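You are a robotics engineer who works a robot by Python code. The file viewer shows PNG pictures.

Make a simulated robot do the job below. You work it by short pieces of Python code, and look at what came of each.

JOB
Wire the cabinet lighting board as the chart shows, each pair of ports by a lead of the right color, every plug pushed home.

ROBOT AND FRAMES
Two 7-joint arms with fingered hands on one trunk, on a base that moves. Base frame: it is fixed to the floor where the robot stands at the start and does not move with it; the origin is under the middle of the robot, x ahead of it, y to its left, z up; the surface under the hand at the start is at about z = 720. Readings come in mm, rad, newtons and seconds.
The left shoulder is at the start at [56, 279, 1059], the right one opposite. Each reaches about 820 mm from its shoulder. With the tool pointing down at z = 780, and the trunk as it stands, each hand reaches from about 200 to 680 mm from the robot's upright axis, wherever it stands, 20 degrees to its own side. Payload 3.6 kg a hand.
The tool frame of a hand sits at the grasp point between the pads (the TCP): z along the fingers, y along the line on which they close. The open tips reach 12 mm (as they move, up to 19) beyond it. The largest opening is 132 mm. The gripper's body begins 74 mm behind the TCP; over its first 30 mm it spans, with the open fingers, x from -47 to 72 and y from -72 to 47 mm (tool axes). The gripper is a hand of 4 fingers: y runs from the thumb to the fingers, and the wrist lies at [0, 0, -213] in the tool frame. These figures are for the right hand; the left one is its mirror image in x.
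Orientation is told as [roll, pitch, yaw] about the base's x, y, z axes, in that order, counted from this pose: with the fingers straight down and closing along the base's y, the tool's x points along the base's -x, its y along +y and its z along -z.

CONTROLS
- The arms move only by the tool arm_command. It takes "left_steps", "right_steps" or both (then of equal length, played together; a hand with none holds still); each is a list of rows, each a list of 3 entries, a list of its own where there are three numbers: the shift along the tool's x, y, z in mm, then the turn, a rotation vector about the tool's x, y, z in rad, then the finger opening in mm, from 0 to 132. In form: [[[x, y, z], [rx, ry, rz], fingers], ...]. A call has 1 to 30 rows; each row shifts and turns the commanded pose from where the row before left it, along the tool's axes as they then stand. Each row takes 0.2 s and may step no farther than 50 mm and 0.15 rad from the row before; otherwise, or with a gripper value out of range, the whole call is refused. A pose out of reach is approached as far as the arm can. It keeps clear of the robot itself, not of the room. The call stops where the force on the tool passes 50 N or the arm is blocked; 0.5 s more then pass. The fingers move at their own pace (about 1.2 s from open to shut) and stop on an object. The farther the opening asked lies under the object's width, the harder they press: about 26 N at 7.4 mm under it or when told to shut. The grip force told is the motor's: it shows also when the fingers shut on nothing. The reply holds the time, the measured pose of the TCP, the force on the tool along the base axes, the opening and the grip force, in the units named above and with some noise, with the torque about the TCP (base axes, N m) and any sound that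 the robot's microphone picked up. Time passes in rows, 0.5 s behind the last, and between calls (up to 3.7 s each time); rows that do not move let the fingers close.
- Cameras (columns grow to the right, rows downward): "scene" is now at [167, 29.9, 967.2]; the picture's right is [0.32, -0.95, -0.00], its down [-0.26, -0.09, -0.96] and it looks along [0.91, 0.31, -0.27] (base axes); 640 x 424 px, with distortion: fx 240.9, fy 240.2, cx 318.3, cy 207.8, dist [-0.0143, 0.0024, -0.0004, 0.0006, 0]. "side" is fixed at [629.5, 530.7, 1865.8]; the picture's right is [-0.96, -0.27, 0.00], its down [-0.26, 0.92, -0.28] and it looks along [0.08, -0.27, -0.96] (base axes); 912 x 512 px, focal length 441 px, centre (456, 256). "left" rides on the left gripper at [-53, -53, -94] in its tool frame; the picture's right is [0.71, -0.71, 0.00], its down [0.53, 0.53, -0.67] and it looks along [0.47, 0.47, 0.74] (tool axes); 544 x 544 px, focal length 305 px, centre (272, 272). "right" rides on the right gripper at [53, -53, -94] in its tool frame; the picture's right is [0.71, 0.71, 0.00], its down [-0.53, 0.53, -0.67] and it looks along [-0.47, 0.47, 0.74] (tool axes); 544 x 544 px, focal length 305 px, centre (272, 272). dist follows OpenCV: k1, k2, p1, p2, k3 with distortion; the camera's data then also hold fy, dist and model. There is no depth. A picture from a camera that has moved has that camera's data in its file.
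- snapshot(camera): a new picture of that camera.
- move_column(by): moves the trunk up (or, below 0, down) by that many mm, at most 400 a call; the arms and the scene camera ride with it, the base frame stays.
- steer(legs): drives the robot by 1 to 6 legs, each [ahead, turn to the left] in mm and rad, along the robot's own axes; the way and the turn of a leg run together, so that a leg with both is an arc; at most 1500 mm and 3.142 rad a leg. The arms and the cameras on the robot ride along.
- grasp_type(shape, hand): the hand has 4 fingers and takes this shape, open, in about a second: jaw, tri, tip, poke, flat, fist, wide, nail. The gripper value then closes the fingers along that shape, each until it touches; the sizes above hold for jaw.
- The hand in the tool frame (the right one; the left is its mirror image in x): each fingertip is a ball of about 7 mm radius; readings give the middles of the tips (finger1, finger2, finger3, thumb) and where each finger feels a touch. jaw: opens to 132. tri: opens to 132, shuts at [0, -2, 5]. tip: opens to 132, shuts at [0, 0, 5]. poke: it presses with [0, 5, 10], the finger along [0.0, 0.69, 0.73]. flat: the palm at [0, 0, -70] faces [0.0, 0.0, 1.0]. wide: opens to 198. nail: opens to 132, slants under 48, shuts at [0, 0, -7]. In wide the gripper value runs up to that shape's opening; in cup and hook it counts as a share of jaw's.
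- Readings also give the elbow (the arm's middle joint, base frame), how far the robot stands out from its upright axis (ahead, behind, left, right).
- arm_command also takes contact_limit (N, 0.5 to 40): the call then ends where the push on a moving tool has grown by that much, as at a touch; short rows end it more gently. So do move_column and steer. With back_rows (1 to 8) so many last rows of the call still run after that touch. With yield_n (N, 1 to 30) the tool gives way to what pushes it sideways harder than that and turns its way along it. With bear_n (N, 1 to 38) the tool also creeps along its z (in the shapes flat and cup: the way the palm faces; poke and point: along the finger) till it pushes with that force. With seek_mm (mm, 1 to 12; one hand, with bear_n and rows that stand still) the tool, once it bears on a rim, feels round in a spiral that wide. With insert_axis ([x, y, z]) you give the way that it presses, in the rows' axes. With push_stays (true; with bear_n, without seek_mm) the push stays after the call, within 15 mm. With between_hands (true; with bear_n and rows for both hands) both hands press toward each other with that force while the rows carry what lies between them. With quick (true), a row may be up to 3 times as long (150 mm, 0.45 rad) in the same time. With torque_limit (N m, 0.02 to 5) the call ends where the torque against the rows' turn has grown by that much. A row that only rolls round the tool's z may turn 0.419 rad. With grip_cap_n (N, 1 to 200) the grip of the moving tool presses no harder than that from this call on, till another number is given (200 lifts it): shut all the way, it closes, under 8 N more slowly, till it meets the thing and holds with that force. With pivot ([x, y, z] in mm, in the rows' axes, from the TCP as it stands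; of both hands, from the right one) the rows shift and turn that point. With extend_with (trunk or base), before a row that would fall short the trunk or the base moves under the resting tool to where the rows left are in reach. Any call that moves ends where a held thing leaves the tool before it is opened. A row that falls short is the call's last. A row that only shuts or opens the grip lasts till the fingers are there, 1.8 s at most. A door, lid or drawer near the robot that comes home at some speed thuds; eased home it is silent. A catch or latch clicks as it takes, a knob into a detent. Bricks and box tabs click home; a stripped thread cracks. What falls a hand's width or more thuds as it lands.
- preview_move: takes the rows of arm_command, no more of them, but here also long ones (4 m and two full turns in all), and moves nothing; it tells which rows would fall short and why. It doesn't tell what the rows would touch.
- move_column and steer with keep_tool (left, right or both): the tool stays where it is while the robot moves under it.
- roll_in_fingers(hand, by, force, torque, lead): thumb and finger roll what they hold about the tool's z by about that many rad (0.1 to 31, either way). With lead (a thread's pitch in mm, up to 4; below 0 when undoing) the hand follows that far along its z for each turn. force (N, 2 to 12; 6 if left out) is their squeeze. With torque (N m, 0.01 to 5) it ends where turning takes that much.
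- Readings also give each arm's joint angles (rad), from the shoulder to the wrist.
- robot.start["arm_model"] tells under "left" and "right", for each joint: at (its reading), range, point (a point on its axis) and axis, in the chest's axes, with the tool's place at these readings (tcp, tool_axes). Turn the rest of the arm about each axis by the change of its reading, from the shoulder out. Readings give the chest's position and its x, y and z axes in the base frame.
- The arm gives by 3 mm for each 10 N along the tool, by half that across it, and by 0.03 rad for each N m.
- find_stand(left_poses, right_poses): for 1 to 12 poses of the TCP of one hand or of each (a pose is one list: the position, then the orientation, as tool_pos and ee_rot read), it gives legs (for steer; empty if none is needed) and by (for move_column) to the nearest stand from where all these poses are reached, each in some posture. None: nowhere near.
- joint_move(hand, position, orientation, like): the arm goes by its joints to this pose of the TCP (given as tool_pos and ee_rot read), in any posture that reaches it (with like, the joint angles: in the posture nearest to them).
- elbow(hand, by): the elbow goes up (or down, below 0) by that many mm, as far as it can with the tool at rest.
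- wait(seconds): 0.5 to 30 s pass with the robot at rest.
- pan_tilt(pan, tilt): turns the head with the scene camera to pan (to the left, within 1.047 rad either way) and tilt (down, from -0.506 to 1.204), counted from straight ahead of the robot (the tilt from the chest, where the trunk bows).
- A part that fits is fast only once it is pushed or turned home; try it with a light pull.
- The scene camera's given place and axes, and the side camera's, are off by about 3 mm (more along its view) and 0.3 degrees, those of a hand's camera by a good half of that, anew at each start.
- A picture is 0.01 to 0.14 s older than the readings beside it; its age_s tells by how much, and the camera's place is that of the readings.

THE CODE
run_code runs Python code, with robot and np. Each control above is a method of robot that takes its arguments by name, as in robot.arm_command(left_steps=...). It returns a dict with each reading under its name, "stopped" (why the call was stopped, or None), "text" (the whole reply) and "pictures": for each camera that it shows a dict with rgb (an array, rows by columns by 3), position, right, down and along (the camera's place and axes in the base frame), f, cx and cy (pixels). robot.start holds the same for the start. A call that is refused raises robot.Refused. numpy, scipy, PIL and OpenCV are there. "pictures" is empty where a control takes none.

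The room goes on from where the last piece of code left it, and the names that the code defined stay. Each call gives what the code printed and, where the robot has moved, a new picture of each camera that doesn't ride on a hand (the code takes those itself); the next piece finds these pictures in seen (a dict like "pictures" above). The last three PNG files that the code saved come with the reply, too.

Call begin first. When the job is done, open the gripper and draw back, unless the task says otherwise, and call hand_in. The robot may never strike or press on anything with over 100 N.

Request:
begin()

```text
The code runs in /workdir/runs/start0.
clock: 0.0
left_tool_pos: [382.3, 383.7, 1027.1]
left_ee_rot: [0.001, 0.0, 0.0]
left_contact_force: [0.2, 0.0, 0.1]
left_torque: [0.01, -0.03, -0.01]
left_opening: 132.0
left_grasp_force: 0.1
left_shape: jaw
left_fingertips: [[-72.6, -0.4, 5.4], [0.0, 73.3, 4.7], [73.3, 0.3, 4.0], [0.6, -73.0, 4.8]]
left_joint angles: [1.255, 1.527, -0.602, 1.95, -1.222, 1.962, -0.74]
left_elbow: [186.7, 558.8, 1121.5]
right_tool_pos: [476.1, -81.7, 999.8]
right_ee_rot: [0.0, 0.001, 0.0]
right_contact_force: [0.2, 0.6, -0.3]
right_torque: [0.03, -0.01, 0.02]
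right_opening: 131.9
right_grasp_force: 0.1
right_shape: jaw
right_fingertips: [[72.3, -0.3, 5.1], [-0.6, 72.0, 4.6], [-72.3, -0.1, 4.8], [-0.4, -72.1, 5.2]]
right_joint angles: [1.621, 0.553, -0.836, 1.473, 1.573, -2.011, -0.314]
right_elbow: [366.2, -321.3, 1091.1]
trunk travel left (down, up): [-325.0, 351.0]
robot x, y, heading: [-3.0, 0.5, -0.001]
stands out: [556.0, 250.0, 626.0, 393.0]
chest position: [16.4, -0.1, 1048.1]
chest axes: [[0.9969, 0.0, -0.0788], [0.0, 1.0, 0.0], [0.0788, 0.0, 0.9969]]
head pan, tilt: [0.325, 0.272]
at 0 s; pictures: scene, side
```

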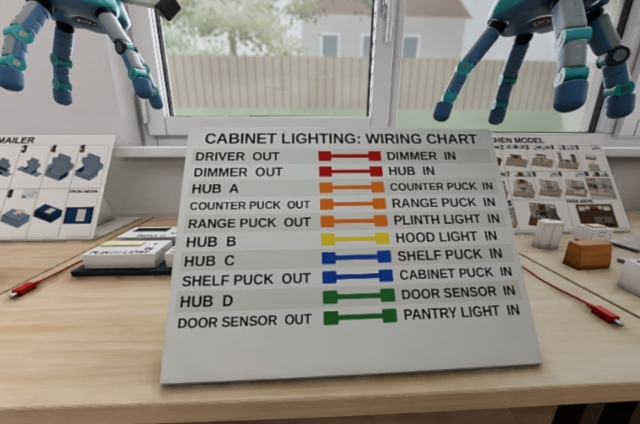

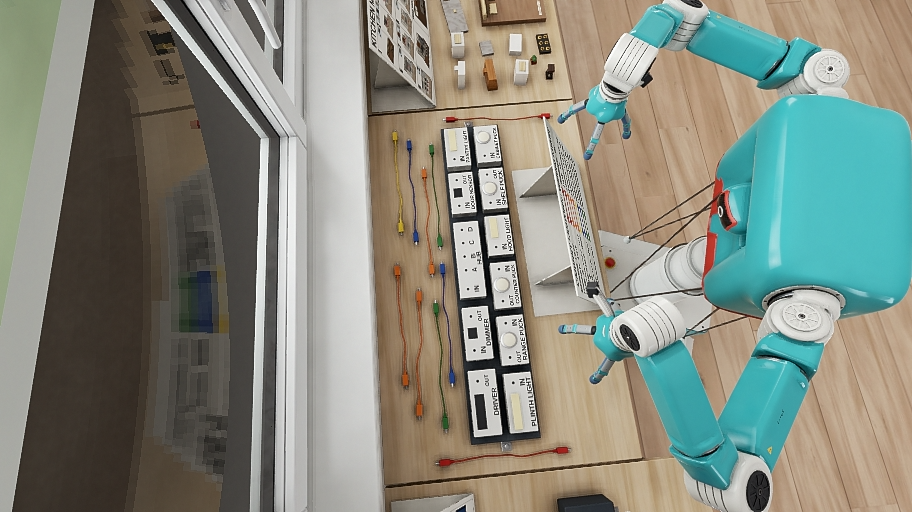

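```python
from PIL import Image
import cv2, os
print(robot.start.keys())
print(robot.start['arm_model'])
P=robot.start['pictures']
for k,v in P.items():
    print(k,{a:(b if a!='rgb' else b.shape) for a,b in v.items()})
def save(a,name,box=None,s=1):
    im=Image.fromarray(a)
    if box: im=im.crop(box)
    if s!=1: im=im.resize((int(im.width*s),int(im.height*s)),Image.LANCZOS)
    im.save(name)
save(P['side']['rgb'],'a.png',(370,90,630,490),3.5)
save(P['scene']['rgb'],'b.png',(150,110,560,400),3)
print(os.getcwd())
```

```text
dict_keys(['stopped', 'text', 'clock', 'left_tool_pos', 'left_ee_rot', 'left_contact_force', 'left_torque', 'left_opening', 'left_grasp_force', 'left_shape', 'left_fingertips', 'left_joint angles', 'left_elbow', 'right_tool_pos', 'right_ee_rot', 'right_contact_force', 'right_torque', 'right_opening', 'right_grasp_force', 'right_shape', 'right_fingertips', 'right_joint angles', 'right_elbow', 'trunk travel left (down, up)', 'robot x, y, heading', 'stands out', 'chest position', 'chest axes', 'head pan, tilt', 'pictures', 'arm_model'])
{'left': {'at': [1.25472, 1.52804, -0.60266, 1.94883, -1.22086, 1.96227, -0.73932], 'range': [[-1.15192, 2.96706], [-0.40143, 2.56563], [-2.56563, 2.56563], [0.03491, 2.51327], [-2.86234, 2.86234], [-2.00713, 2.00713], [-3.00197, 3.00197]], 'point': [[18.9, 214.5, 1.4], [38.0, 278.5, 14.7], [67.9, 365.6, 31.4], [159.9, 558.2, 86.1], [231.2, 516.6, 136.3], [347.0, 383.0, 220.6], [351.4, 383.0, 165.7]], 'axis': [[0.0003, -0.9553, -0.2956], [0.31, -0.2809, 0.9083], [-0.3193, -0.9306, -0.1788], [0.562, -0.0341, -0.8264], [-0.5912, 0.6822, -0.4302], [0.736, 0.6745, 0.058], [-0.0791, 0.0007, 0.9969]], 'slides': [False, False, False, False, False, False, False], 'tcp': [363.8, 382.9, 8.3], 'tool_axes': [[-0.9969, -0.0008, -0.0791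], [-0.0008, 1.0, -0.0007], [0.0791, -0.0007, -0.9969]]}, 'right': {'at': [1.62071, 0.55327, -0.83584, 1.47393, 1.57341, -2.01062, -0.31451], 'range': [[-1.15192, 2.96706], [-0.40143, 2.56563], [-2.56563, 2.56563], [0.03491, 2.51327], [-2.86234, 2.86234], [-2.00713, 2.00713], [-3.00197, 3.00197]], 'point': [[18.9, -214.6, 1.4], [38.9, -276.4, 21.6], [129.4, -297.5, 32.9], [345.0, -320.8, 72.1], [395.2, -250.5, 115.5], [443.1, -81.9, 202.9], [447.5, -82.0, 148.1]], 'axis': [[-0.0003, -0.9554, 0.2955], [0.0507, -0.2951, -0.9541], [0.9668, -0.2251, 0.121], [-0.2056, -0.4037, 0.8915], [0.2447, 0.8608, 0.4462], [0.9481, -0.3088, 0.0759], [0.0796, -0.0006, -0.9968]], 'slides': [False, False, False, False, False, False, False], 'tcp': [460.1, -82.1, -9.3], 'tool_axes': [[-0.9968, -0.0006, -0.0796], [-0.0005, 1.0, -0.0007], [0.0796, -0.0006, -0.9968]]}}
scene {'position': array([167. ,  29.9, 967.2]), 'right': array([ 3.197e-01, -9.475e-01, -3.000e-04]), 'down': array([-0.2555, -0.0859, -0.963 ]), 'along': array([ 0.9124,  0.3079, -0.2696]), 'f': 240.9, 'cx': 318.3, 'cy': 207.8, 'fy': 240.2, 'dist': array([-0.0143,  0.0024, -0.0004,  0.0006,  0.    ]), 'model': 'radial', 'age_s': 0.04, 'rgb': (424, 640, 3)}
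right {'position': array([ 422.7, -133.4, 1094. ]), 'right': array([-7.078e-01,  7.064e-01, -4.000e-04]), 'down': array([0.5257, 0.5271, 0.6676]), 'along': array([ 0.4719,  0.4724, -0.7445]), 'f': 304.6, 'cx': 272.0, 'cy': 272.0, 'age_s': 0.037, 'rgb': (544, 544, 3)}
left {'position': array([ 436. ,  329.3, 1119.2]), 'right': array([-0.7063, -0.7079,  0.0019]), 'down': array([-0.5265,  0.5271,  0.667 ]), 'along': array([-0.4732,  0.4701, -0.7451]), 'f': 304.6, 'cx': 272.0, 'cy': 272.0, 'age_s': 0.032, 'rgb': (544, 544, 3)}
side {'position': array([ 629.5,  530.7, 1865.8]), 'right': array([-0.9626, -0.2708,  0.    ]), 'down': array([-0.2602,  0.9249, -0.2772]), 'along': array([ 0.0751, -0.2668, -0.9608]), 'f': 440.6, 'cx': 456.0, 'cy': 256.0, 'age_s': 0.118, 'rgb': (512, 912, 3)}
/workdir/runs/start0
at 0 s; pictures: a.png, b.png
```

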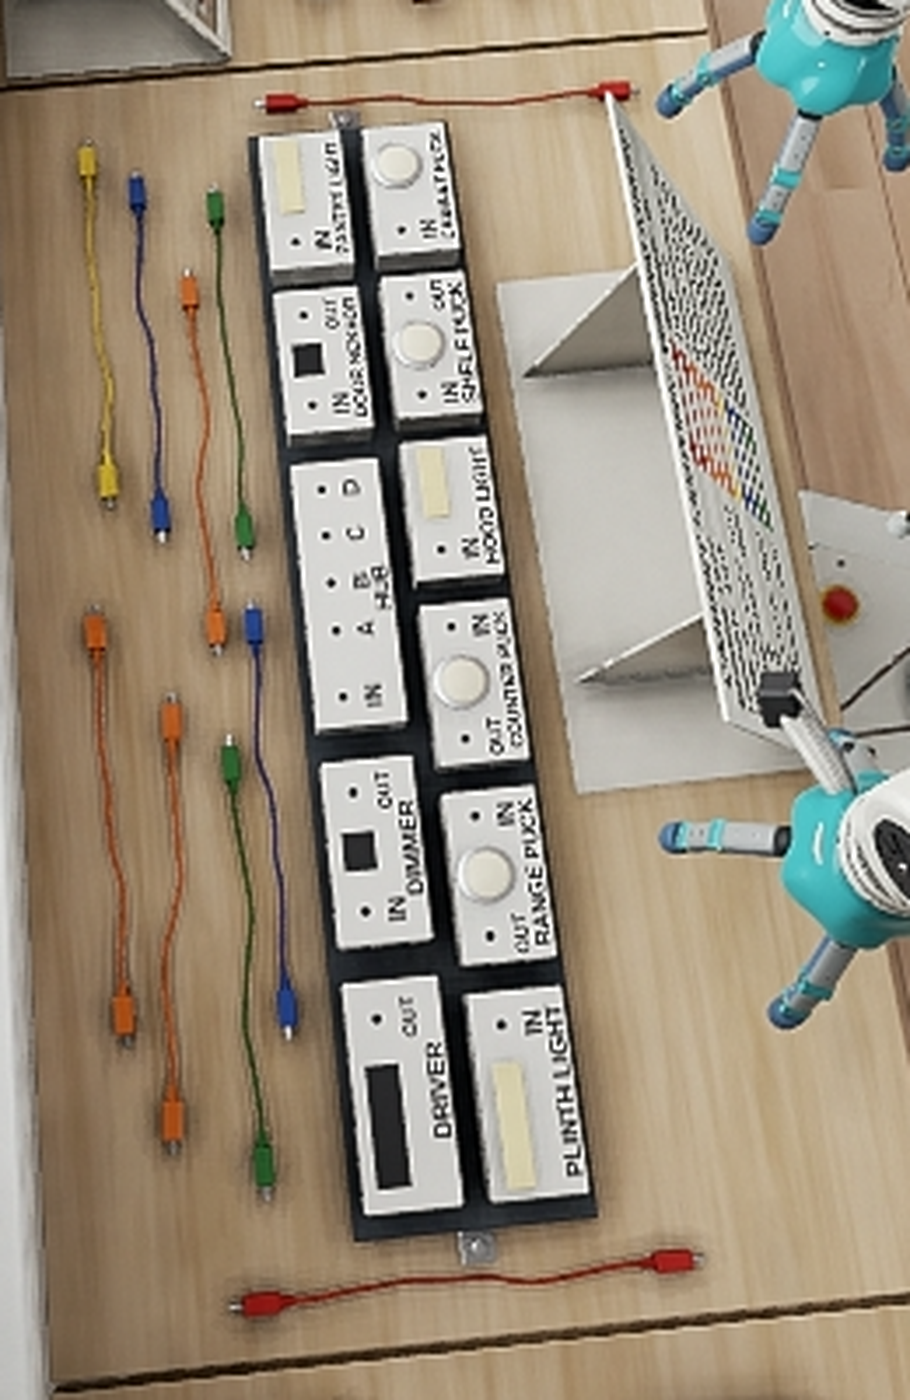

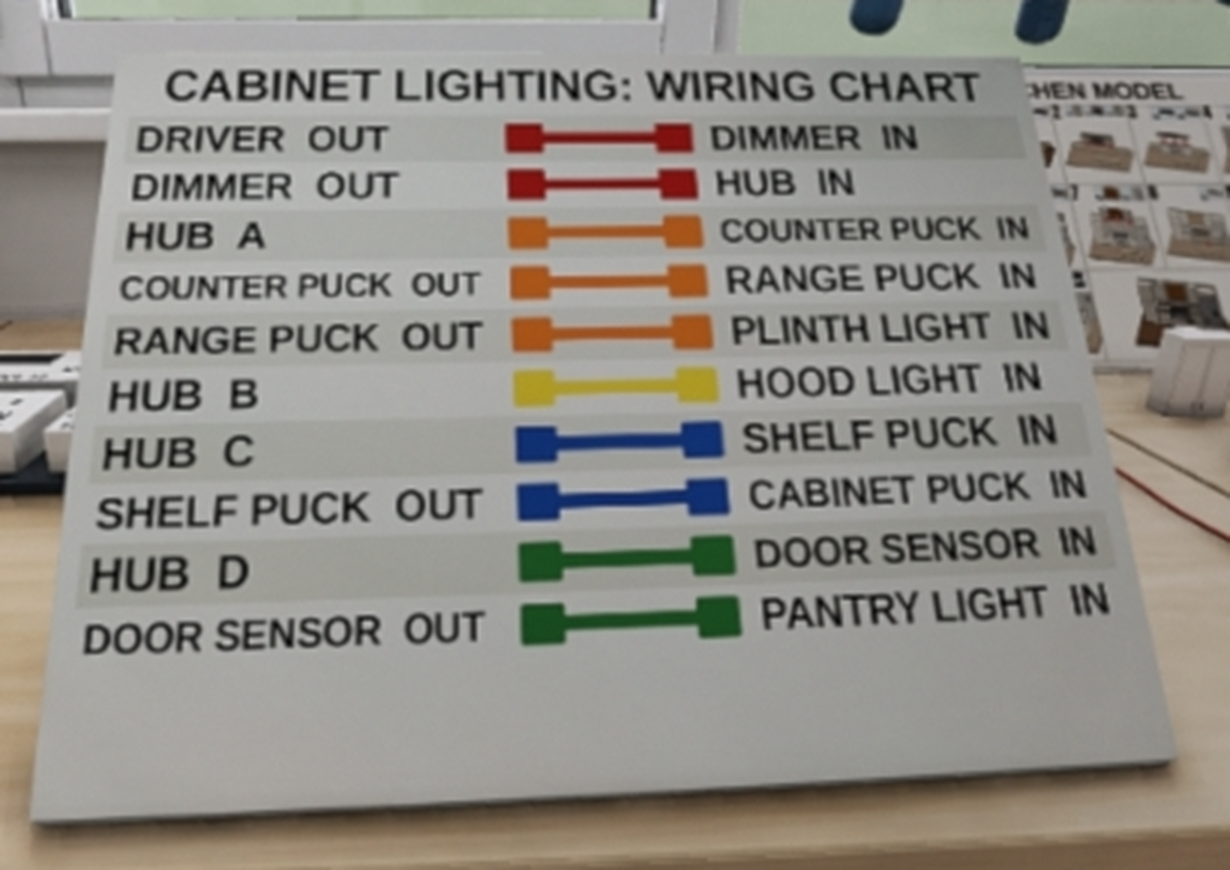

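```python
from scipy.spatial.transform import Rotation as Rot
def ray(c,u,v):
    if 'dist' in c:
        K=np.array([[c['f'],0,c['cx']],[0,c['fy'],c['cy']],[0,0,1]])
        x,y=cv2.undistortPoints(np.array([[[u,v]]],float),K,np.array(c['dist']))[0,0]
    else:
        x=(u-c['cx'])/c['f'];y=(v-c['cy'])/c['f']
    d=np.array(c['along'])+x*np.array(c['right'])+y*np.array(c['down'])
    return np.array(c['position'],float),d/np.linalg.norm(d)
def onz(c,u,v,z):
    o,d=ray(c,u,v); return o+d*(z-o[2])/d[2]
def proj(c,p):
    q=np.array(p,float)-c['position']
    z=q@c['along']; x=q@c['right']/z; y=q@c['down']/z
    if 'dist' in c:
        k=c['dist'];r2=x*x+y*y;s=1+k[0]*r2+k[1]*r2*r2
        x,y=x*s+2*k[2]*x*y+k[3]*(r2+2*x*x),y*s+k[2]*(r2+2*y*y)+2*k[3]*x*y
        return np.array([c['cx']+c['f']*x,c['cy']+c['fy']*y])
    return np.array([c['cx']+c['f']*x,c['cy']+c['f']*y])
def tri(obs):
    A=np.zeros((3,3));b=np.zeros(3)
    for c,u,v in obs:
        o,d=ray(c,u,v);M=np.eye(3)-np.outer(d,d);A+=M;b+=M@o
    p=np.linalg.solve(A,b)
    return p,[np.round(proj(c,p)-[u,v],1) for c,u,v in obs]
np.set_printoptions(precision=1,suppress=True,linewidth=160)
S=P['side'];C=P['scene']
def sz(x,y): return 370+x/3.5,90+y/3.5
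pts={'driver out':(377,1019),'dimmer in':(365,911),'dimmer out':(353,792),'hub in':(343,696),'A':(336,630),'B':(331,582),'C':(326,535),'D':(321,489),'door in':(312,405),'door out':(303,315),'pantry in':(295,242),
'plinth in':(501,1024),'range out':(490,936),'range in':(475,816),'counter out':(465,738),'counter in':(451,626),'hood in':(441,549),'shelf in':(422,394),'shelf out':(410,296),'cab in':(401,230)}
for k,v in pts.items(): print(k,onz(S,*sz(*v),745))
pl={'y1':(87,160),'y2':(108,482),'b1':(137,192),'b2':(161,518),'o1':(190,292),'o2':(217,628),'g1':(215,208),'g2':(244,530),'b3':(254,625),'b4':(287,1005),'g3':(231,762),'g4':(263,1167),'o3':(171,720),'o4':(173,1122),'o5':(95,633),'o6':(124,1017),'r1':(280,103),'r2':(612,91),'r3':(262,1304),'r4':(672,1260)}
for k,v in pl.items(): print(k,onz(S,*sz(*v),725))
print('chart TL',tri([(S,*sz(725,718)),(C,189,129)]))
print('chart TR',tri([(S,*sz(608,92)),(C,491,129)]))
print('chart BL',onz(C,161,384,720),'BR',onz(C,541,364,720))
print('foot',onz(S,*sz(580,792),720),onz(S,*sz(498,283),720))
print('table',onz(S,385,487,720),onz(S,369,115,720),onz(S,641,460,720),onz(S,572,100,720))
save(P['left']['rgb'],'a.png');save(P['right']['rgb'],'b.png')
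```

```text
driver out [579.6 511.9 745. ]
dimmer in [606.9 442.7 745. ]
dimmer out [637.4 363.1 745. ]
hub in [663.2 296.4 745. ]
A [681.5 249.2 745. ]
B [695.1 214.1 745. ]
C [708.6 179.1 745. ]
D [722.2 144.4 745. ]
door in [747.6  79.2 745. ]
door out [775.3   6.9 745. ]
pantry in [798.9 -53.5 745. ]
plinth in [495.4 491.7 745. ]
range out [517.1 435.5 745. ]
range in [547.7 355.9 745. ]
counter out [568.6 302.4 745. ]
counter in [599.3 222.8 745. ]
hood in [621.4 166.2 745. ]
shelf in [667.1  46.9 745. ]
shelf out [697.5 -32.3 745. ]
cab in [719.3 -87.2 745. ]
y1 [990.  -90.2 725. ]
y2 [886.3 177.1 725. ]
b1 [940.8 -72.8 725. ]
b2 [837.5 194.3 725. ]
o1 [871.9   2.7 725. ]
o2 [770.3 267.2 725. ]
g1 [874.2 -76.1 725. ]
g2 [772.5 186.2 725. ]
b3 [743.7 257.3 725. ]
b4 [643.  519.7 725. ]
g3 [730.9 363.1 725. ]
g4 [629.4 628.4 725. ]
o3 [783.2 344.8 725. ]
o4 [698.2 617.1 725. ]
o5 [858.7 296.2 725. ]
o6 [752.5 559.  725. ]
r1 [ 849.7 -186.2  725. ]
r2 [ 582.  -273.6  725. ]
r3 [605.9 712.3 725. ]
r4 [343.9 610.  725. ]
chart TL (array([436.2, 301.3, 982.9]), [array([1.1, 1.7]), array([ 3.2, -0. ])])
chart TR (array([594.9, -90.6, 983.6]), [array([ 0.1, -0.3]), array([-0.5,  0.3])])
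chart BL [295.1 248.5 720. ] BR [ 451.8 -143.8  720. ]
foot [475.  313.6 720. ] [632.5 -75.7 720. ]
table [726.7 801.8 720. ] [1087.3 -138.5  720. ] [156.6 580.9 720. ] [ 515.  -353.3  720. ]
at 0 s; pictures: a.png, b.png
```

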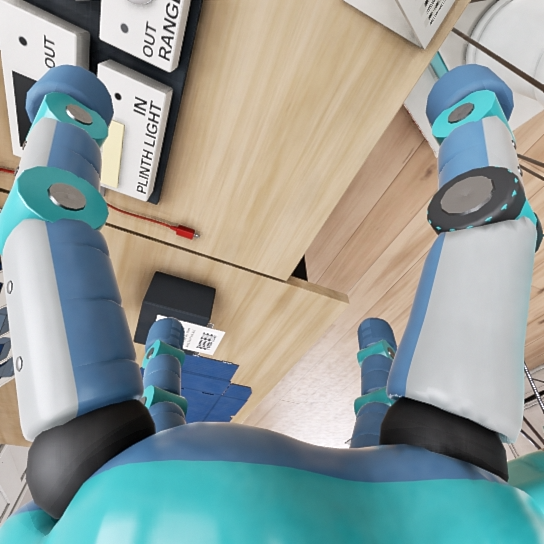

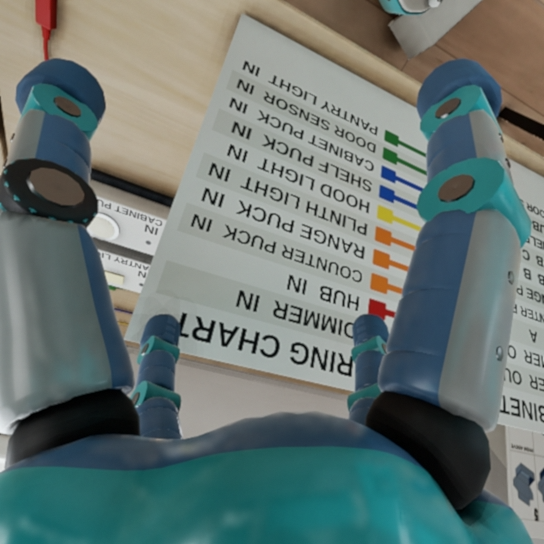

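```python
import time,datetime
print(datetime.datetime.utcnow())
r=robot.move_column(by=300)
print(r['text'])
r=robot.pan_tilt(pan=0.37,tilt=0.6)
print(r['text'])
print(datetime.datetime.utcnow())
```

```text
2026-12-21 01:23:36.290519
clock: 4.3
left_tool_pos: [381.2, 383.6, 1324.5]
left_ee_rot: [0.001, 0.002, 0.0]
left_contact_force: [-1.5, 0.2, -0.7]
left_torque: [-0.02, 0.02, -0.02]
left_opening: 132.0
left_grasp_force: 0.1
left_shape: jaw
left_fingertips: [[-72.6, -0.4, 5.4], [0.0, 73.3, 4.7], [73.3, 0.3, 4.0], [0.6, -73.0, 4.8]]
left_joint angles: [1.182, 1.431, -0.585, 1.887, -1.281, 2.011, -0.75]
left_elbow: [183.0, 551.6, 1410.3]
right_tool_pos: [477.4, -81.6, 1298.9]
right_ee_rot: [-0.001, 0.003, 0.0]
right_contact_force: [0.7, 0.5, -0.4]
right_torque: [-0.01, -0.01, 0.02]
right_opening: 131.9
right_grasp_force: 0.1
right_shape: jaw
right_fingertips: [[72.3, -0.3, 5.1], [-0.6, 72.0, 4.6], [-72.3, -0.1, 4.8], [-0.4, -72.1, 5.2]]
right_joint angles: [1.55, 0.501, -0.829, 1.386, 1.527, -2.014, -0.384]
right_elbow: [351.6, -311.9, 1393.1]
trunk travel left (down, up): [-625.0, 51.0]
robot x, y, heading: [-3.0, 0.5, -0.001]
stands out: [557.0, 250.0, 622.0, 386.0]
chest position: [1.4, -0.3, 1347.7]
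chest axes: [[1.0, 0.0, -0.0017], [0.0, 1.0, -0.0002], [0.0017, 0.0002, 1.0]]
head pan, tilt: [0.325, 0.272]
clock: 5.5
left_tool_pos: [381.5, 383.1, 1324.7]
left_ee_rot: [0.001, 0.002, 0.0]
left_contact_force: [-0.2, 0.0, 0.3]
left_torque: [-0.01, 0.01, 0.0]
left_opening: 132.0
left_grasp_force: 0.1
left_shape: jaw
left_fingertips: [[-72.6, -0.4, 5.4], [0.0, 73.3, 4.7], [73.3, 0.3, 4.0], [0.6, -73.0, 4.8]]
left_joint angles: [1.182, 1.429, -0.586, 1.885, -1.281, 2.011, -0.75]
left_elbow: [183.0, 551.6, 1410.3]
right_tool_pos: [477.4, -81.7, 1299.4]
right_ee_rot: [0.0, 0.003, 0.0]
right_contact_force: [-1.0, -0.3, -0.4]
right_torque: [0.02, 0.01, -0.01]
right_opening: 131.9
right_grasp_force: 0.1
right_shape: jaw
right_fingertips: [[72.3, -0.3, 5.1], [-0.6, 72.0, 4.6], [-72.3, -0.1, 4.8], [-0.4, -72.1, 5.2]]
right_joint angles: [1.552, 0.501, -0.829, 1.386, 1.527, -2.016, -0.386]
right_elbow: [351.6, -311.9, 1393.1]
trunk travel left (down, up): [-625.0, 51.0]
robot x, y, heading: [-3.0, 0.5, -0.001]
stands out: [557.0, 250.0, 622.0, 386.0]
chest position: [1.4, -0.4, 1347.8]
chest axes: [[1.0, 0.0, -0.0016], [0.0, 1.0, 0.0], [0.0016, 0.0, 1.0]]
head pan, tilt: [0.37, 0.599]
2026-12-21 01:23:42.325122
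at 6 s; pictures: scene, side
```

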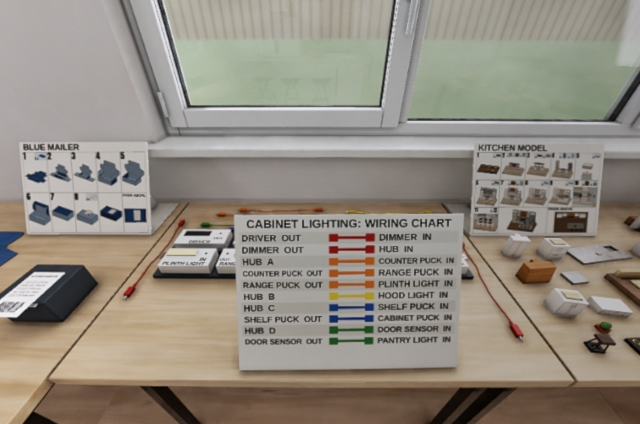

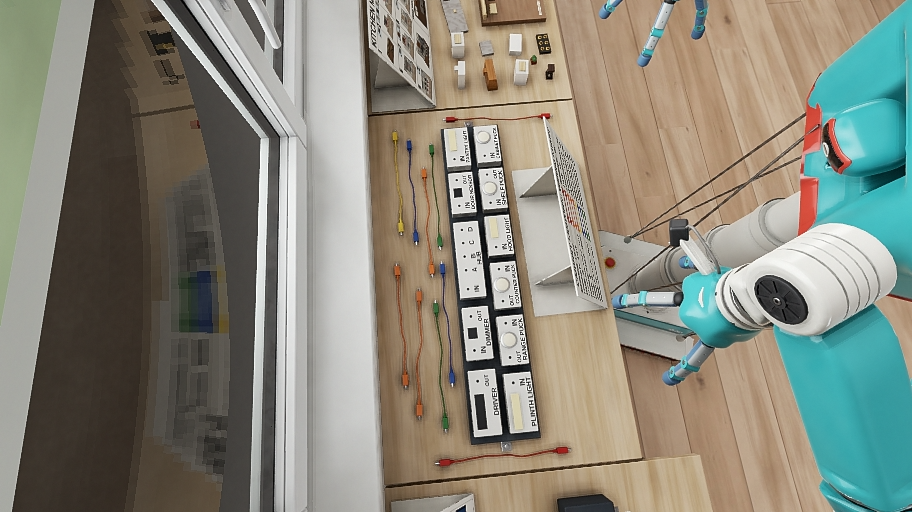

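```python
C2=seen['scene'];S2=seen['side']
print(C2['position'])
print('TL',tri([(C2,234.5,214.5),(C,189,129),(S2,577,295)]))
print('TR',tri([(C2,463.5,214),(C,491,129),(S2,544,116)]))
print('BL',tri([(C2,239.5,370),(C,161,384),(S2,608,309)]))
print('BR',tri([(C2,457.5,367.5),(C,541,364)]))
print('tablefront', tri([(C2,49,380),(S2,641,460)]), tri([(C2,577,383),(S2,572,100)]))
for sh in ['tip','nail','tri','jaw']:
    r=robot.grasp_type(shape=sh,hand='right')
    for o in [132,60,40,25,12,0]:
        r=robot.arm_command(right_steps=[[[0,0,0],[0,0,0],o]])
        print(sh,o,r['right_opening'],r['right_fingertips'])
        if o==25:
            save(robot.snapshot(camera='right')['pictures']['right']['rgb'],f'{sh}.png')
im=np.hstack([np.array(Image.open(f'{s}.png')) for s in ['tip','nail','tri','jaw']])
save(im,'a.png')
```

```text
[ 158.6   32.  1241.5]
TL (array([436. , 302.1, 983.2]), [array([ 1. , -0.1]), array([ 2.6, -0.3]), array([1.3, 2.2])])
TR (array([593.6, -90.3, 982.4]), [array([ 1.2, -1. ]), array([-0.6,  1.1]), array([0.3, 0.6])])
BL (array([295. , 246.2, 721.7]), [array([ 1.2, -0.6]), array([ 1.2, -0.4]), array([0.9, 1. ])])
BR (array([ 451.4, -145.1,  719.8]), [array([-0.6, -0.6]), array([1.5, 0.8])])
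tablefront (array([148.6, 582.6, 709.1]), [array([ 2.6, -1.1]), array([1.3, 1. ])]) (array([ 513.1, -367.6,  701.3]), [array([0.2, 0. ]), array([-0. ,  0.1])])
tip 132 131.7 [[95.5, 0.7, -10.6], [-0.6, 72.0, 4.6], [-96.8, -0.2, -10.9], [-0.4, -72.1, 5.2]]
tip 60 58.1 [[94.6, -0.9, -6.2], [0.2, 36.1, 4.5], [-94.5, -0.9, -6.8], [-0.2, -37.2, 6.2]]
tip 40 39.0 [[94.4, 0.3, -9.2], [0.4, 25.5, 5.2], [-94.4, -0.5, -8.6], [0.0, -25.7, 5.3]]
tip 25 25.1 [[96.4, 0.5, -9.1], [0.2, 18.1, 4.7], [-95.8, 0.0, -9.8], [-1.1, -18.9, 5.0]]
tip 12 13.0 [[89.8, -0.2, -4.5], [0.1, 4.8, 0.4], [-89.9, -0.7, -3.0], [-0.5, -7.3, 1.4]]
tip 0 0.0 [[94.1, -0.3, -8.0], [-0.5, 4.8, 5.2], [-94.9, 0.9, -8.3], [0.3, -3.8, 4.4]]
nail 132 130.7 [[92.7, 0.5, -5.2], [0.2, 71.8, 5.5], [-92.2, 0.1, -5.0], [-0.1, -73.9, 5.3]]
nail 60 59.9 [[94.7, -0.2, -8.4], [-0.2, 35.3, -0.6], [-96.6, 0.3, -9.6], [0.5, -37.5, -1.0]]
nail 40 39.2 [[93.8, 0.0, -7.4], [-0.1, 25.5, -6.7], [-93.6, 0.8, -6.7], [0.2, -25.9, -6.2]]
nail 25 23.9 [[92.0, 0.2, -6.1], [0.1, 15.9, -7.6], [-91.5, -0.4, -6.0], [0.0, -17.1, -7.7]]
nail 12 11.3 [[95.5, 0.4, -8.2], [0.1, 10.5, -7.4], [-95.1, -0.2, -8.0], [0.4, -12.0, -7.1]]
nail 0 0.0 [[91.4, -0.1, -5.6], [-0.3, 3.5, -7.9], [-92.0, -0.3, -5.8], [0.0, -3.8, -8.5]]
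tri 132 131.4 [[72.8, 0.2, 4.5], [-0.5, 72.3, 5.0], [-73.2, 0.6, 5.5], [-0.2, -73.0, 5.3]]
tri 60 58.1 [[35.3, 0.6, 5.4], [0.1, 35.1, 5.3], [-35.8, -0.2, 4.1], [-0.4, -36.5, 5.6]]
tri 40 38.6 [[26.0, -0.1, 5.4], [0.3, 26.1, 4.6], [-24.9, -0.5, 4.7], [-0.1, -26.8, 4.1]]
tri 25 23.8 [[12.4, -0.1, 2.0], [-0.1, 11.7, 1.6], [-11.2, -0.8, 1.0], [0.4, -13.9, 3.0]]
tri 12 13.0 [[9.0, 0.3, 2.0], [-0.6, 8.2, 2.0], [-8.2, 0.1, 2.3], [0.6, -8.6, 4.0]]
tri 0 0.0 [[7.5, -0.3, 6.9], [-0.1, 6.0, 6.7], [-7.0, -1.1, 7.0], [-0.3, -5.7, 7.0]]
jaw 132 131.7 [[71.8, 0.3, 4.6], [0.1, 71.6, 6.1], [-72.3, 0.0, 5.1], [-0.1, -73.7, 5.3]]
jaw 60 59.5 [[36.3, -0.4, 5.1], [0.2, 35.5, 5.1], [-35.7, -0.3, 5.1], [-0.9, -37.2, 5.4]]
jaw 40 40.3 [[26.5, 0.3, 4.8], [-0.2, 26.7, 5.4], [-27.2, 0.3, 4.4], [-0.4, -26.5, 4.4]]
jaw 25 23.4 [[17.0, -0.9, 4.2], [0.3, 16.7, 5.0], [-17.4, -0.3, 4.5], [0.4, -18.4, 4.4]]
jaw 12 11.7 [[10.8, 0.3, 4.7], [-0.3, 11.3, 5.3], [-11.0, -0.1, 4.0], [-0.6, -11.0, 5.5]]
jaw 0 0.0 [[5.1, -0.5, 5.9], [0.2, 4.9, 5.9], [-5.8, 0.2, 6.5], [0.1, -5.5, 4.4]]
at 38 s; pictures: scene, side, nail.png, tri.png, jaw.png
```

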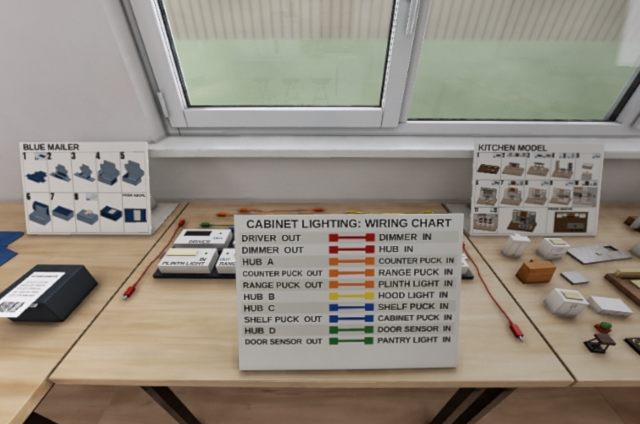

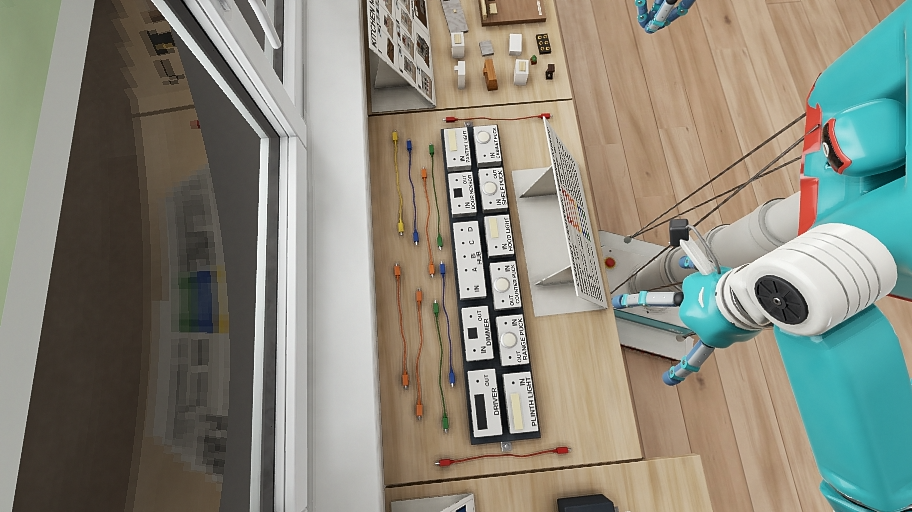

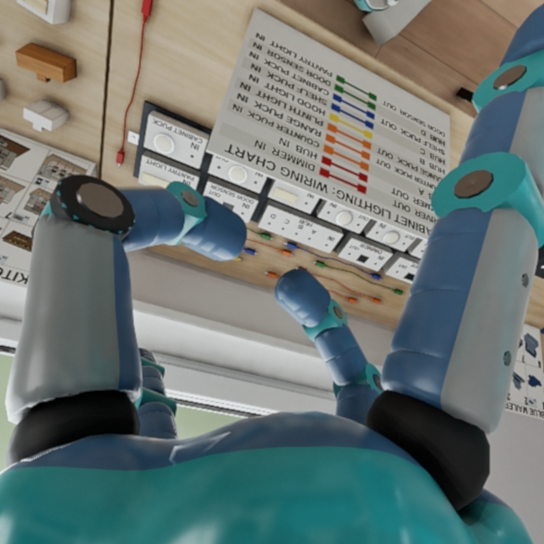

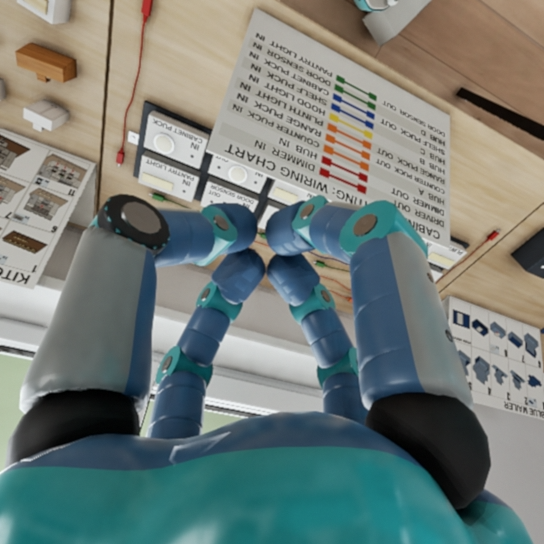

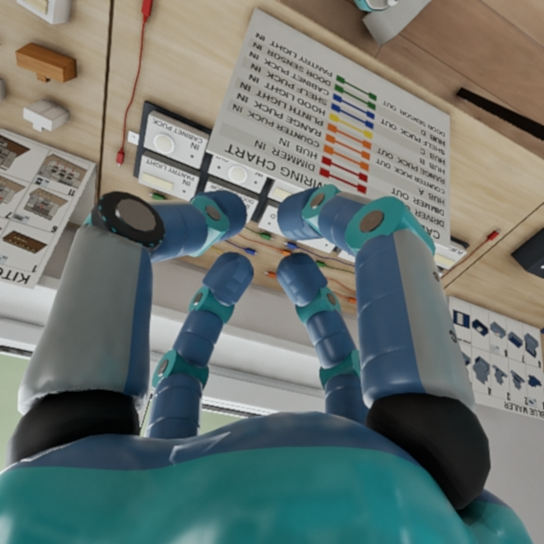

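```python
TH=np.radians(21.8)
RT=Rot.from_euler('z',TH).as_matrix()   # table->base
def T(p): return RT.T@np.array(p,float)
def B(p): return RT@np.array(p,float)
def line_uz(obs):
    # line parallel to v: intersect rays in (u,z)
    A=np.zeros((2,2));b=np.zeros(2)
    for c,u,v in obs:
        o,d=ray(c,u,v);o=T(o)[[0,2]];d=T(d)[[0,2]];d/=np.linalg.norm(d);M=np.eye(2)-np.outer(d,d);A+=M;b+=M@o
    return np.linalg.solve(A,b)
save(C2['rgb'],'a.png',(120,90,400,260),4)
save(S2['rgb'],'b.png',(230,150,470,400),4)
print('back edge of table',T(onz(C2,320,203,720)),T(onz(C2,185,203,720)))
for k,v in pts.items(): print(k,T(onz(S,*sz(*v),745)))
for k,v in pl.items(): print(k,T(onz(S,*sz(*v),725)))
print(T([436,302,983]),T([593.6,-90.3,982.4]),T([295,246,720]),T([451.4,-145,720]))
print('sill?',line_uz([(C2,320,151),(S2,373,256)]),line_uz([(C2,320,151),(C,150,148)]))
```

```text
back edge of table [955.2 -44.4 720. ] [961.3 491.7 720. ]
driver out [728.3 260.  745. ]
dimmer in [727.9 185.6 745. ]
dimmer out [726.6 100.4 745. ]
hub in [725.8  28.9 745. ]
A [725.3 -21.7 745. ]
B [724.9 -59.3 745. ]
C [724.5 -96.8 745. ]
D [ 724.2 -134.2  745. ]
door in [ 723.6 -204.1  745. ]
door out [ 722.4 -281.5  745. ]
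pantry in [ 721.9 -346.4  745. ]
plinth in [642.6 272.5 745. ]
range out [641.8 212.3 745. ]
range in [640.8 127.1 745. ]
counter out [640.2  69.6 745. ]
counter in [639.2 -15.7 745. ]
hood in [638.7 -76.4 745. ]
shelf in [ 636.8 -204.2  745. ]
shelf out [ 635.6 -289.   745. ]
cab in [ 635.5 -348.   745. ]
y1 [ 885.7 -451.4  725. ]
y2 [ 888.7 -164.7  725. ]
b1 [ 846.5 -417.   725. ]
b2 [ 849.8 -130.6  725. ]
o1 [ 810.6 -321.3  725. ]
o2 [814.4 -37.9 725. ]
g1 [ 783.4 -395.3  725. ]
g2 [ 786.4 -114.   725. ]
b3 [786.1 -37.3 725. ]
b4 [790.  243.7 725. ]
g3 [813.4  65.7 725. ]
g4 [817.8 349.7 725. ]
o3 [855.2  29.3 725. ]
o4 [877.4 313.7 725. ]
o5 [907.3 -43.9 725. ]
o6 [906.3 239.6 725. ]
r1 [ 719.8 -488.4  725. ]
r2 [ 438.8 -470.2  725. ]
r3 [827.1 436.4 725. ]
r4 [545.9 438.7 725. ]
[517.  118.5 983. ] [ 517.6 -304.3  982.4] [365.3 118.9 720. ] [ 365.3 -302.3  720. ]
sill? [933.2 943.4] [922.9 947.4]
at 38 s; pictures: a.png, b.png
```

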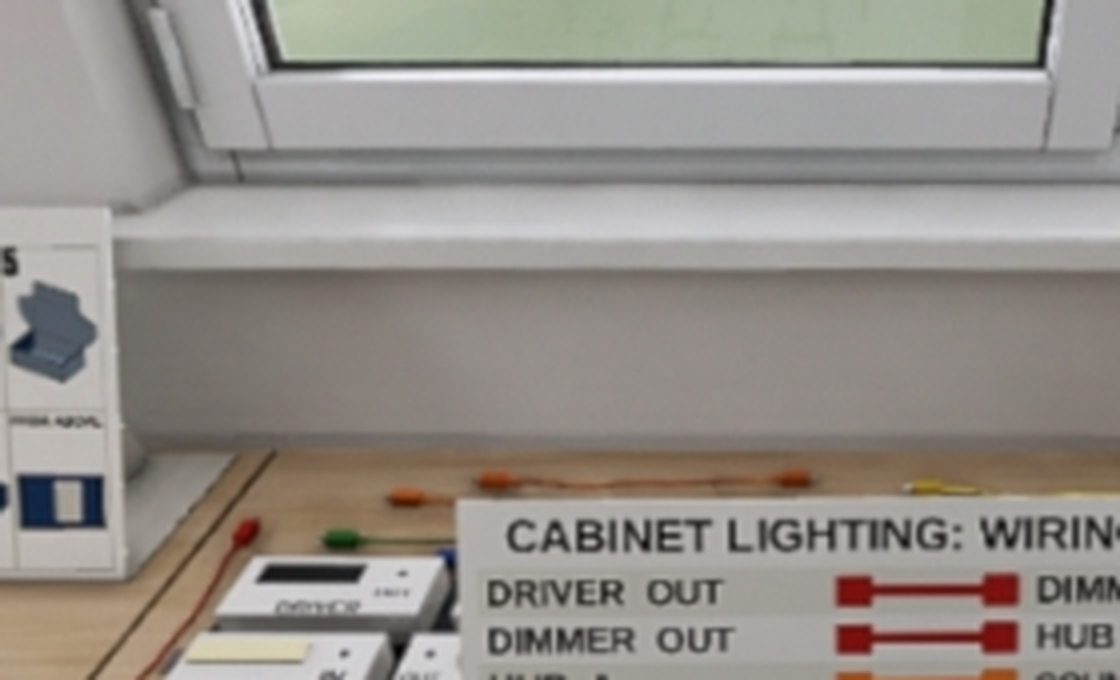

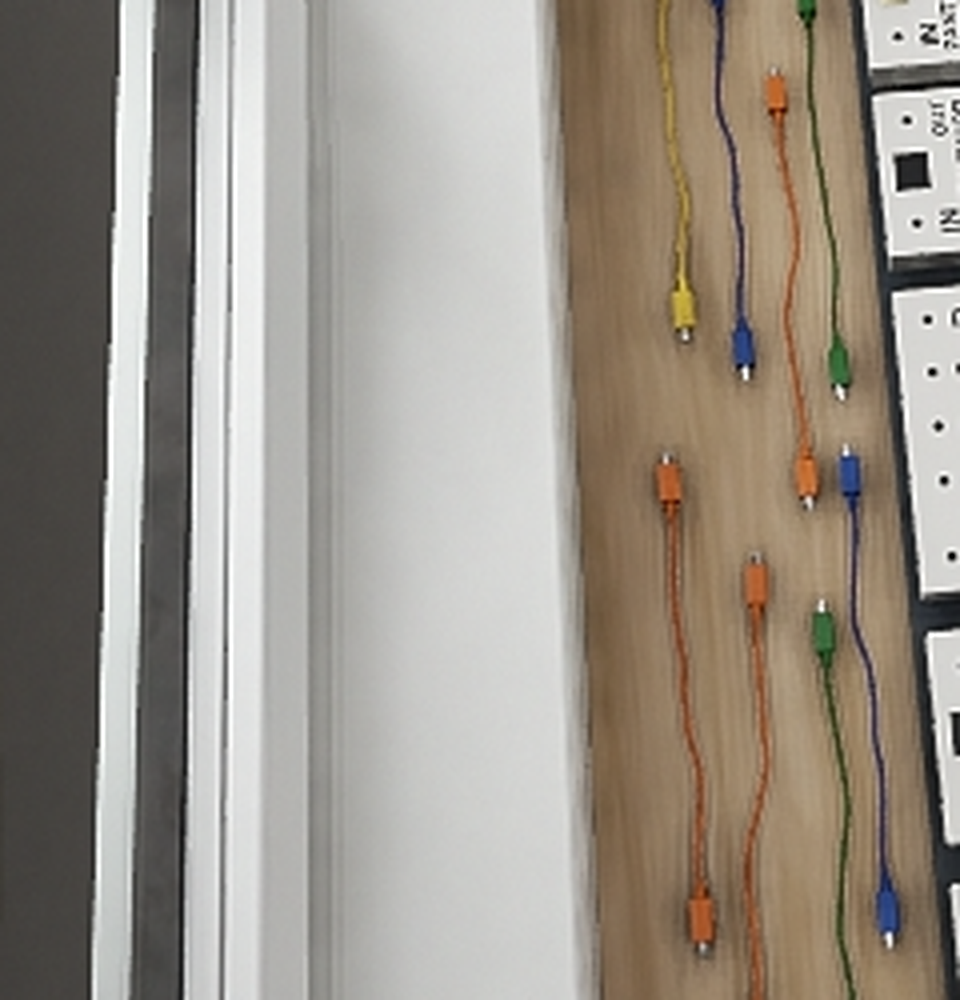

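```python
R0=np.diag([-1.,1.,-1.])
LAST={}
def upd(r):
    for k,v in r.items():
        if k!='pictures': LAST[k]=v
    return r
def RofE(e): return Rot.from_euler('xyz',e).as_matrix()@R0
def EofR(R): return Rot.from_matrix(R@R0.T).as_euler('xyz')
def pose(h,r=None):
    r=r or LAST
    return T(r[h+'_tool_pos']), RT.T@RofE(r[h+'_ee_rot'])     # in table frame
def Rt(roll=0,pitch=0,yaw=0):  # degrees, table frame
    return RofE(np.radians([roll,pitch,yaw]))
def bpose(p,R): return list(map(float,B(p))),list(map(float,EofR(RT@R)))
AM=robot.start['arm_model']
def fk(h,q):
    m=AM[h];Rm=np.eye(3);t=np.zeros(3);P_=[];A_=[]
    for i in range(7):
        p=np.array(m['point'][i]);a=np.array(m['axis'][i]);a=a/np.linalg.norm(a)
        P_.append(Rm@p+t);A_.append(Rm@a)
        Ri=Rot.from_rotvec(a*(q[i]-m['at'][i])).as_matrix()
        t=Rm@(p-Ri@p)+t;Rm=Rm@Ri
    return Rm@np.array(m['tcp'])+t,Rm@np.array(m['tool_axes']).T,np.array(P_),np.array(A_)
def chest(r=None):
    r=r or LAST
    return T(r['chest position']),RT.T@np.array(r['chest axes']).T
def links(h,r=None):
    r=r or LAST
    c,Rc=chest(r);p,R,P_,A_=fk(h,r[h+'_joint angles'])
    return Rc@p+c,Rc@R,P_@Rc.T+c
r=upd(robot.steer(legs=[[0,0.381]]))
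print(r['text'])
for h in ['left','right']:
    print(pose(h)[0],links(h)[0]);print(links(h)[2])
    print(np.round(pose(h)[1],3),np.round(links(h)[1],3))
r=upd(robot.pan_tilt(pan=0,tilt=1.2))
```

```text
clock: 40.3
left_tool_pos: [220.8, 480.1, 1324.5]
left_ee_rot: [-0.001, 0.002, 0.379]
left_contact_force: [1.5, 0.7, 0.3]
left_torque: [-0.03, 0.03, 0.01]
left_opening: 132.0
left_grasp_force: 0.0
left_shape: jaw
left_fingertips: [[-72.6, -0.4, 5.4], [0.0, 73.3, 4.7], [73.3, 0.3, 4.0], [0.6, -73.0, 4.8]]
left_joint angles: [1.182, 1.429, -0.585, 1.885, -1.283, 2.011, -0.752]
left_elbow: [-24.3, 565.8, 1409.7]
right_tool_pos: [477.5, 83.3, 1302.1]
right_ee_rot: [0.002, 0.001, 0.381]
right_contact_force: [0.1, 0.6, 0.1]
right_torque: [0.04, -0.01, 0.02]
right_opening: 0.0
right_grasp_force: 26.4
right_shape: jaw
right_fingertips: [[5.1, -0.5, 5.9], [0.2, 4.9, 5.9], [-5.1, -0.3, 6.1], [0.1, -5.5, 4.4]]
right_joint angles: [1.553, 0.501, -0.826, 1.388, 1.531, -2.019, -0.38]
right_elbow: [448.4, -179.5, 1392.7]
trunk travel left (down, up): [-624.0, 52.0]
robot x, y, heading: [6.4, -20.5, 0.373]
stands out: [522.0, 258.0, 622.0, 386.0]
chest position: [6.6, -15.2, 1345.8]
chest axes: [[0.9296, 0.3686, -0.0015], [-0.3686, 0.9296, 0.0001], [0.0014, 0.0005, 1.0]]
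head pan, tilt: [0.37, 0.599]
[ 383.3  363.8 1324.5] [ 381.4  365.4 1326. ]
[[  20.   197.9 1347.2]
 [  38.8  262.2 1359.2]
 [  76.1  347.4 1369.6]
 [ 185.8  534.6 1408.4]
 [ 260.6  495.2 1455.2]
 [ 381.2  365.6 1539. ]
 [ 381.3  365.6 1483.9]]
[[-1.  0. -0.]
 [ 0.  1. -0.]
 [ 0. -0. -1.]] [[-1.  0.  0.]
 [ 0.  1. -0.]
 [-0. -0. -1.]]
[ 474.3 -100.  1302.1] [ 472.8  -99.4 1302.2]
[[  18.7 -231.2 1347.2]
 [  38.6 -293.5 1366. ]
 [ 130.3 -312.1 1369.9]
 [ 348.9 -329.7 1391.6]
 [ 407.2 -263.  1430.4]
 [ 473.2  -99.2 1515.1]
 [ 473.1  -99.3 1460.1]]
[[-1. -0. -0.]
 [-0.  1.  0.]
 [ 0.  0. -1.]] [[-1.  0. -0.]
 [ 0.  1. -0.]
 [ 0. -0. -1.]]
at 42 s; pictures: scene, side
```

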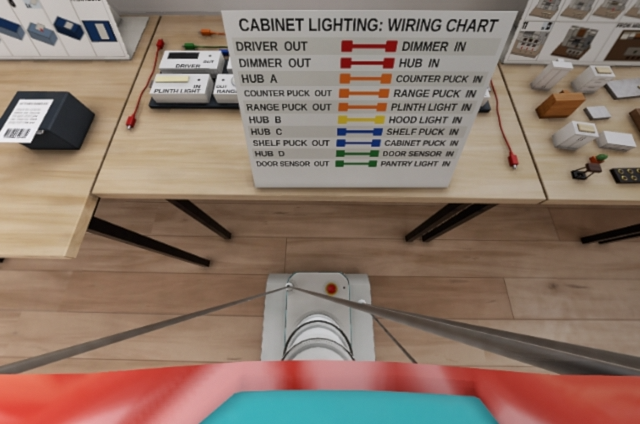

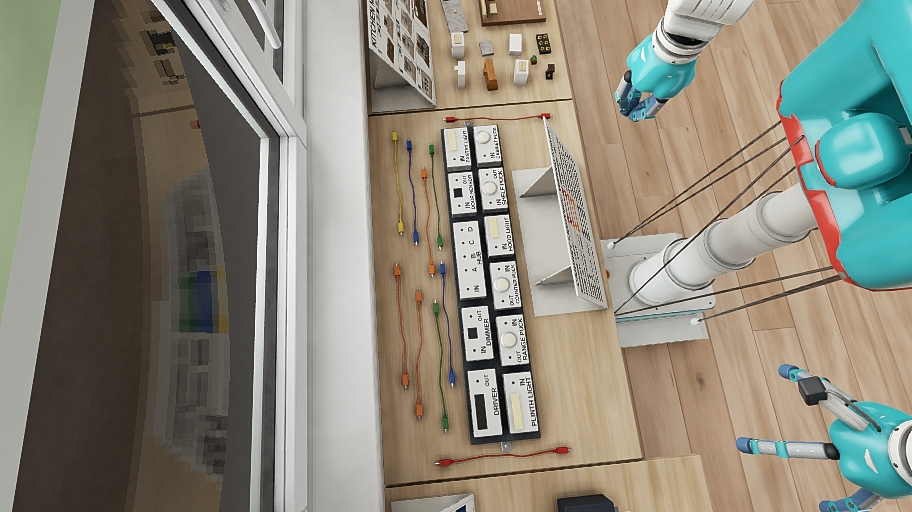

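```python
C3=seen['scene'];S3=seen['side']
print(T(C3['position']))
def triT(o):
    p,e=tri(o);return T(p),e
print('anchor R',triT([(C3,363,301),(S3,611,245)]))
print('anchor L',triT([(C3,290,287),(S3,613,314)]))
print('estop',triT([(C3,331,289),(S3,607,274)]))
print('table FL',triT([(C3,93,194),(C2,49,380),(S3,641,460)]))
print('table FR',triT([(C3,546,200),(C2,577,383),(S3,572,100)]))
print('left table corner',triT([(C3,68,254),(S3,701,455)]))
print('chart BL',triT([(C3,254,187),(C2,239.5,370),(C,161,384)]))
print('chart BR',triT([(C3,447,187),(C2,457.5,367.5),(C,541,364)]))
print('chart TL',triT([(C3,221,11),(C2,234.5,214.5),(C,189,129)]))
print('chart TR',triT([(C3,519,11),(C2,463.5,214),(C,491,129)]))
for z in (1100,1150,1200,1250): print(z,T(onz(S3,781,122,z)),T(onz(S3,835,268,z)),T(onz(S3,779,95,z+100)))
print(T(onz(C3,232,238,0)),T(onz(C3,405,239,0)),T(onz(C3,208,264,0)),T(onz(C3,268,274,200)),T(onz(C3,370,274,200)))
```

```text
[ 131.6  -17.5 1196.8]
anchor R (array([ 130.8, -185.4,  240.6]), [array([ 0.6, -0.2]), array([0.2, 0.6])])
anchor L (array([181.8,  82.9, 257.3]), [array([ 1.3, -0.7]), array([1. , 1.2])])
estop (array([173.8, -68.7, 255.1]), [array([ 1.1, -0.4]), array([0.6, 1. ])])
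table FL (array([354. , 486.1, 710. ]), [array([ 1. , -0.1]), array([ 2. , -1.1]), array([1.6, 1.2])])
table FR (array([ 340.6, -530.5,  702.5]), [array([0.4, 0.4]), array([-0.4, -0.6]), array([-0.1,  0.2])])
left table corner (array([216.5, 485.1, 719.7]), [array([-0.5,  0.3]), array([-0.4, -0.2])])
chart BL (array([365.9, 122.4, 719.5]), [array([0.7, 0.1]), array([-0.2, -0.5]), array([-1.3,  0.8])])
chart BR (array([ 365.1, -301.7,  720.2]), [array([0.3, 0.1]), array([-0.8, -0.6]), array([1.1, 0.6])])
chart TL (array([516.1, 120.9, 982.7]), [array([-0.2, -0.6]), array([-0.4,  0.4]), array([0.6, 0.1])])
chart TR (array([ 512.9, -300.6,  983.8]), [array([-0.8,  0.5]), array([ 0.8, -0.1]), array([-0.4, -0.1])])
1100 [  88.  -167.4 1100. ] [  84.1  133.7 1100. ] [ 165.3 -164.7 1200. ]
1150 [ 133.3 -139.5 1150. ] [ 129.7  141.9 1150. ] [ 211.6 -132.9 1250. ]
1200 [ 178.6 -111.7 1200. ] [ 175.2  150.1 1200. ] [ 257.9 -101.1 1300. ]
1250 [ 223.9  -83.8 1250. ] [ 220.8  158.3 1250. ] [ 304.2  -69.3 1350. ]
[430.3 421.9   0. ] [ 424.7 -458.1    0. ] [299.3 523.5   0. ] [232.1 184.5 200. ] [ 231.9 -225.1  200. ]
at 42 s; pictures: none, as the robot has not moved
```

```python
OPEN={'left':132,'right':40}
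def mkrows(p0,Ra,way,step=40,rstep=0.13):
    rows=[];poses=[]
    for p1,Rb,o in way:
        p1=np.array(p1,float)
        rv=Rot.from_matrix(Ra.T@Rb).as_rotvec()
        n=max(1,int(np.ceil(np.linalg.norm(p1-p0)/step)),int(np.ceil(np.linalg.norm(rv)/rstep)))
        Rk=Ra
        for i in range(n):
            d=Rk.T@((p1-p0)/n)
            rows.append([list(map(float,d)),list(map(float,rv/n)),float(o)])
            Rk=Rk@Rot.from_rotvec(rv/n).as_matrix()
            poses.append((p0+(p1-p0)*(i+1)/n,Rk))
        p0,Ra=p1,Rb
    return rows,poses
def brief(r,h):
    p,R=pose(h,r)
    return f"{h} p={p} rpy={np.degrees(EofR(R))} F={T(r[h+'_contact_force'])} op={r[h+'_opening']} gf={r[h+'_grasp_force']} elb={T(r[h+'_elbow'])} stop={r['stopped']}"
def path(h,way,step=40,rstep=0.13,verbose=True,**kw):
    p0,Ra=pose(h)
    w=[]
    for x in way:
        p,R=x[0],x[1]; o=x[2] if len(x)>2 and x[2] is not None else OPEN[h]
        OPEN[h]=o; w.append((p,R,o))
    rows,_=mkrows(p0,Ra,w,step,rstep)
    for i in range(0,len(rows),30):
        r=upd(robot.arm_command(**{h+'_steps':rows[i:i+30]},**kw))
        if r['stopped']: break
    if verbose or r['stopped']: print(brief(r,h))
    return r
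def goto(h,p=None,R=None,o=None,**kw):
    p0,Ra=pose(h)
    return path(h,[(p0 if p is None else p,Ra if R is None else R,o)],**kw)
def prev(h,way):
    p0,Ra=pose(h)
    rows=[]
    for p,R in way:
        rows.append([list(map(float,Ra.T@(np.array(p)-p0))),list(map(float,Rot.from_matrix(Ra.T@R).as_rotvec())),OPEN[h]]);p0,Ra=np.array(p,float),R
    return robot.preview_move(**{h+'_steps':rows})['text']
def snap(cam):
    r=robot.snapshot(camera=cam);upd(r)
    c=dict(r['pictures'][cam])
    for k in ['position','right','down','along']: c[k]=T(c[k])
    c['tool']=pose(cam,r) if cam in('left','right') and cam+'_tool_pos' in r else None
    return c   # camera in table frame
r=goto('right',o=40)
r=upd(robot.steer(legs=[[150,0]]));print(r['stopped'],r['robot x, y, heading'])
r=upd(robot.move_column(by=-150));print(r['stopped'],chest()[0])
print(brief(r,'left'));print(brief(r,'right'))
print(prev('left',[([560,420,1000],Rt()),([560,420,830],Rt())]))
```

```text
right p=[ 474.5  -98.3 1302. ] rpy=[0.1 0.1 0. ] F=[0.1 0.1 0.8] op=39.3 gf=0.1 elb=[ 349.7 -333.2 1392.7] stop=None
None [143.1, 38.9, 0.381]
None [ 153.5  -15.9 1198.3]
left p=[ 532.5  365.5 1174.2] rpy=[-0.1  0.  -0.1] F=[ 0.4 -0.4  0.8] op=132.0 gf=0.2 elb=[ 338.5  535.7 1257.8] stop=None
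right p=[ 624.7  -99.4 1151.3] rpy=[ 0.1  0.  -0.1] F=[-0.4 -0.2  0. ] op=39.8 gf=0.1 elb=[ 500.2 -329.  1245.4] stop=None
every row is in reach
left fingertips at the last pose, as now bent (base frame): [[431.0, 625.0, 826.0], [336.0, 666.0, 827.0], [295.0, 571.0, 827.0], [390.0, 530.0, 826.0]]
at 47 s; pictures: scene, side
```

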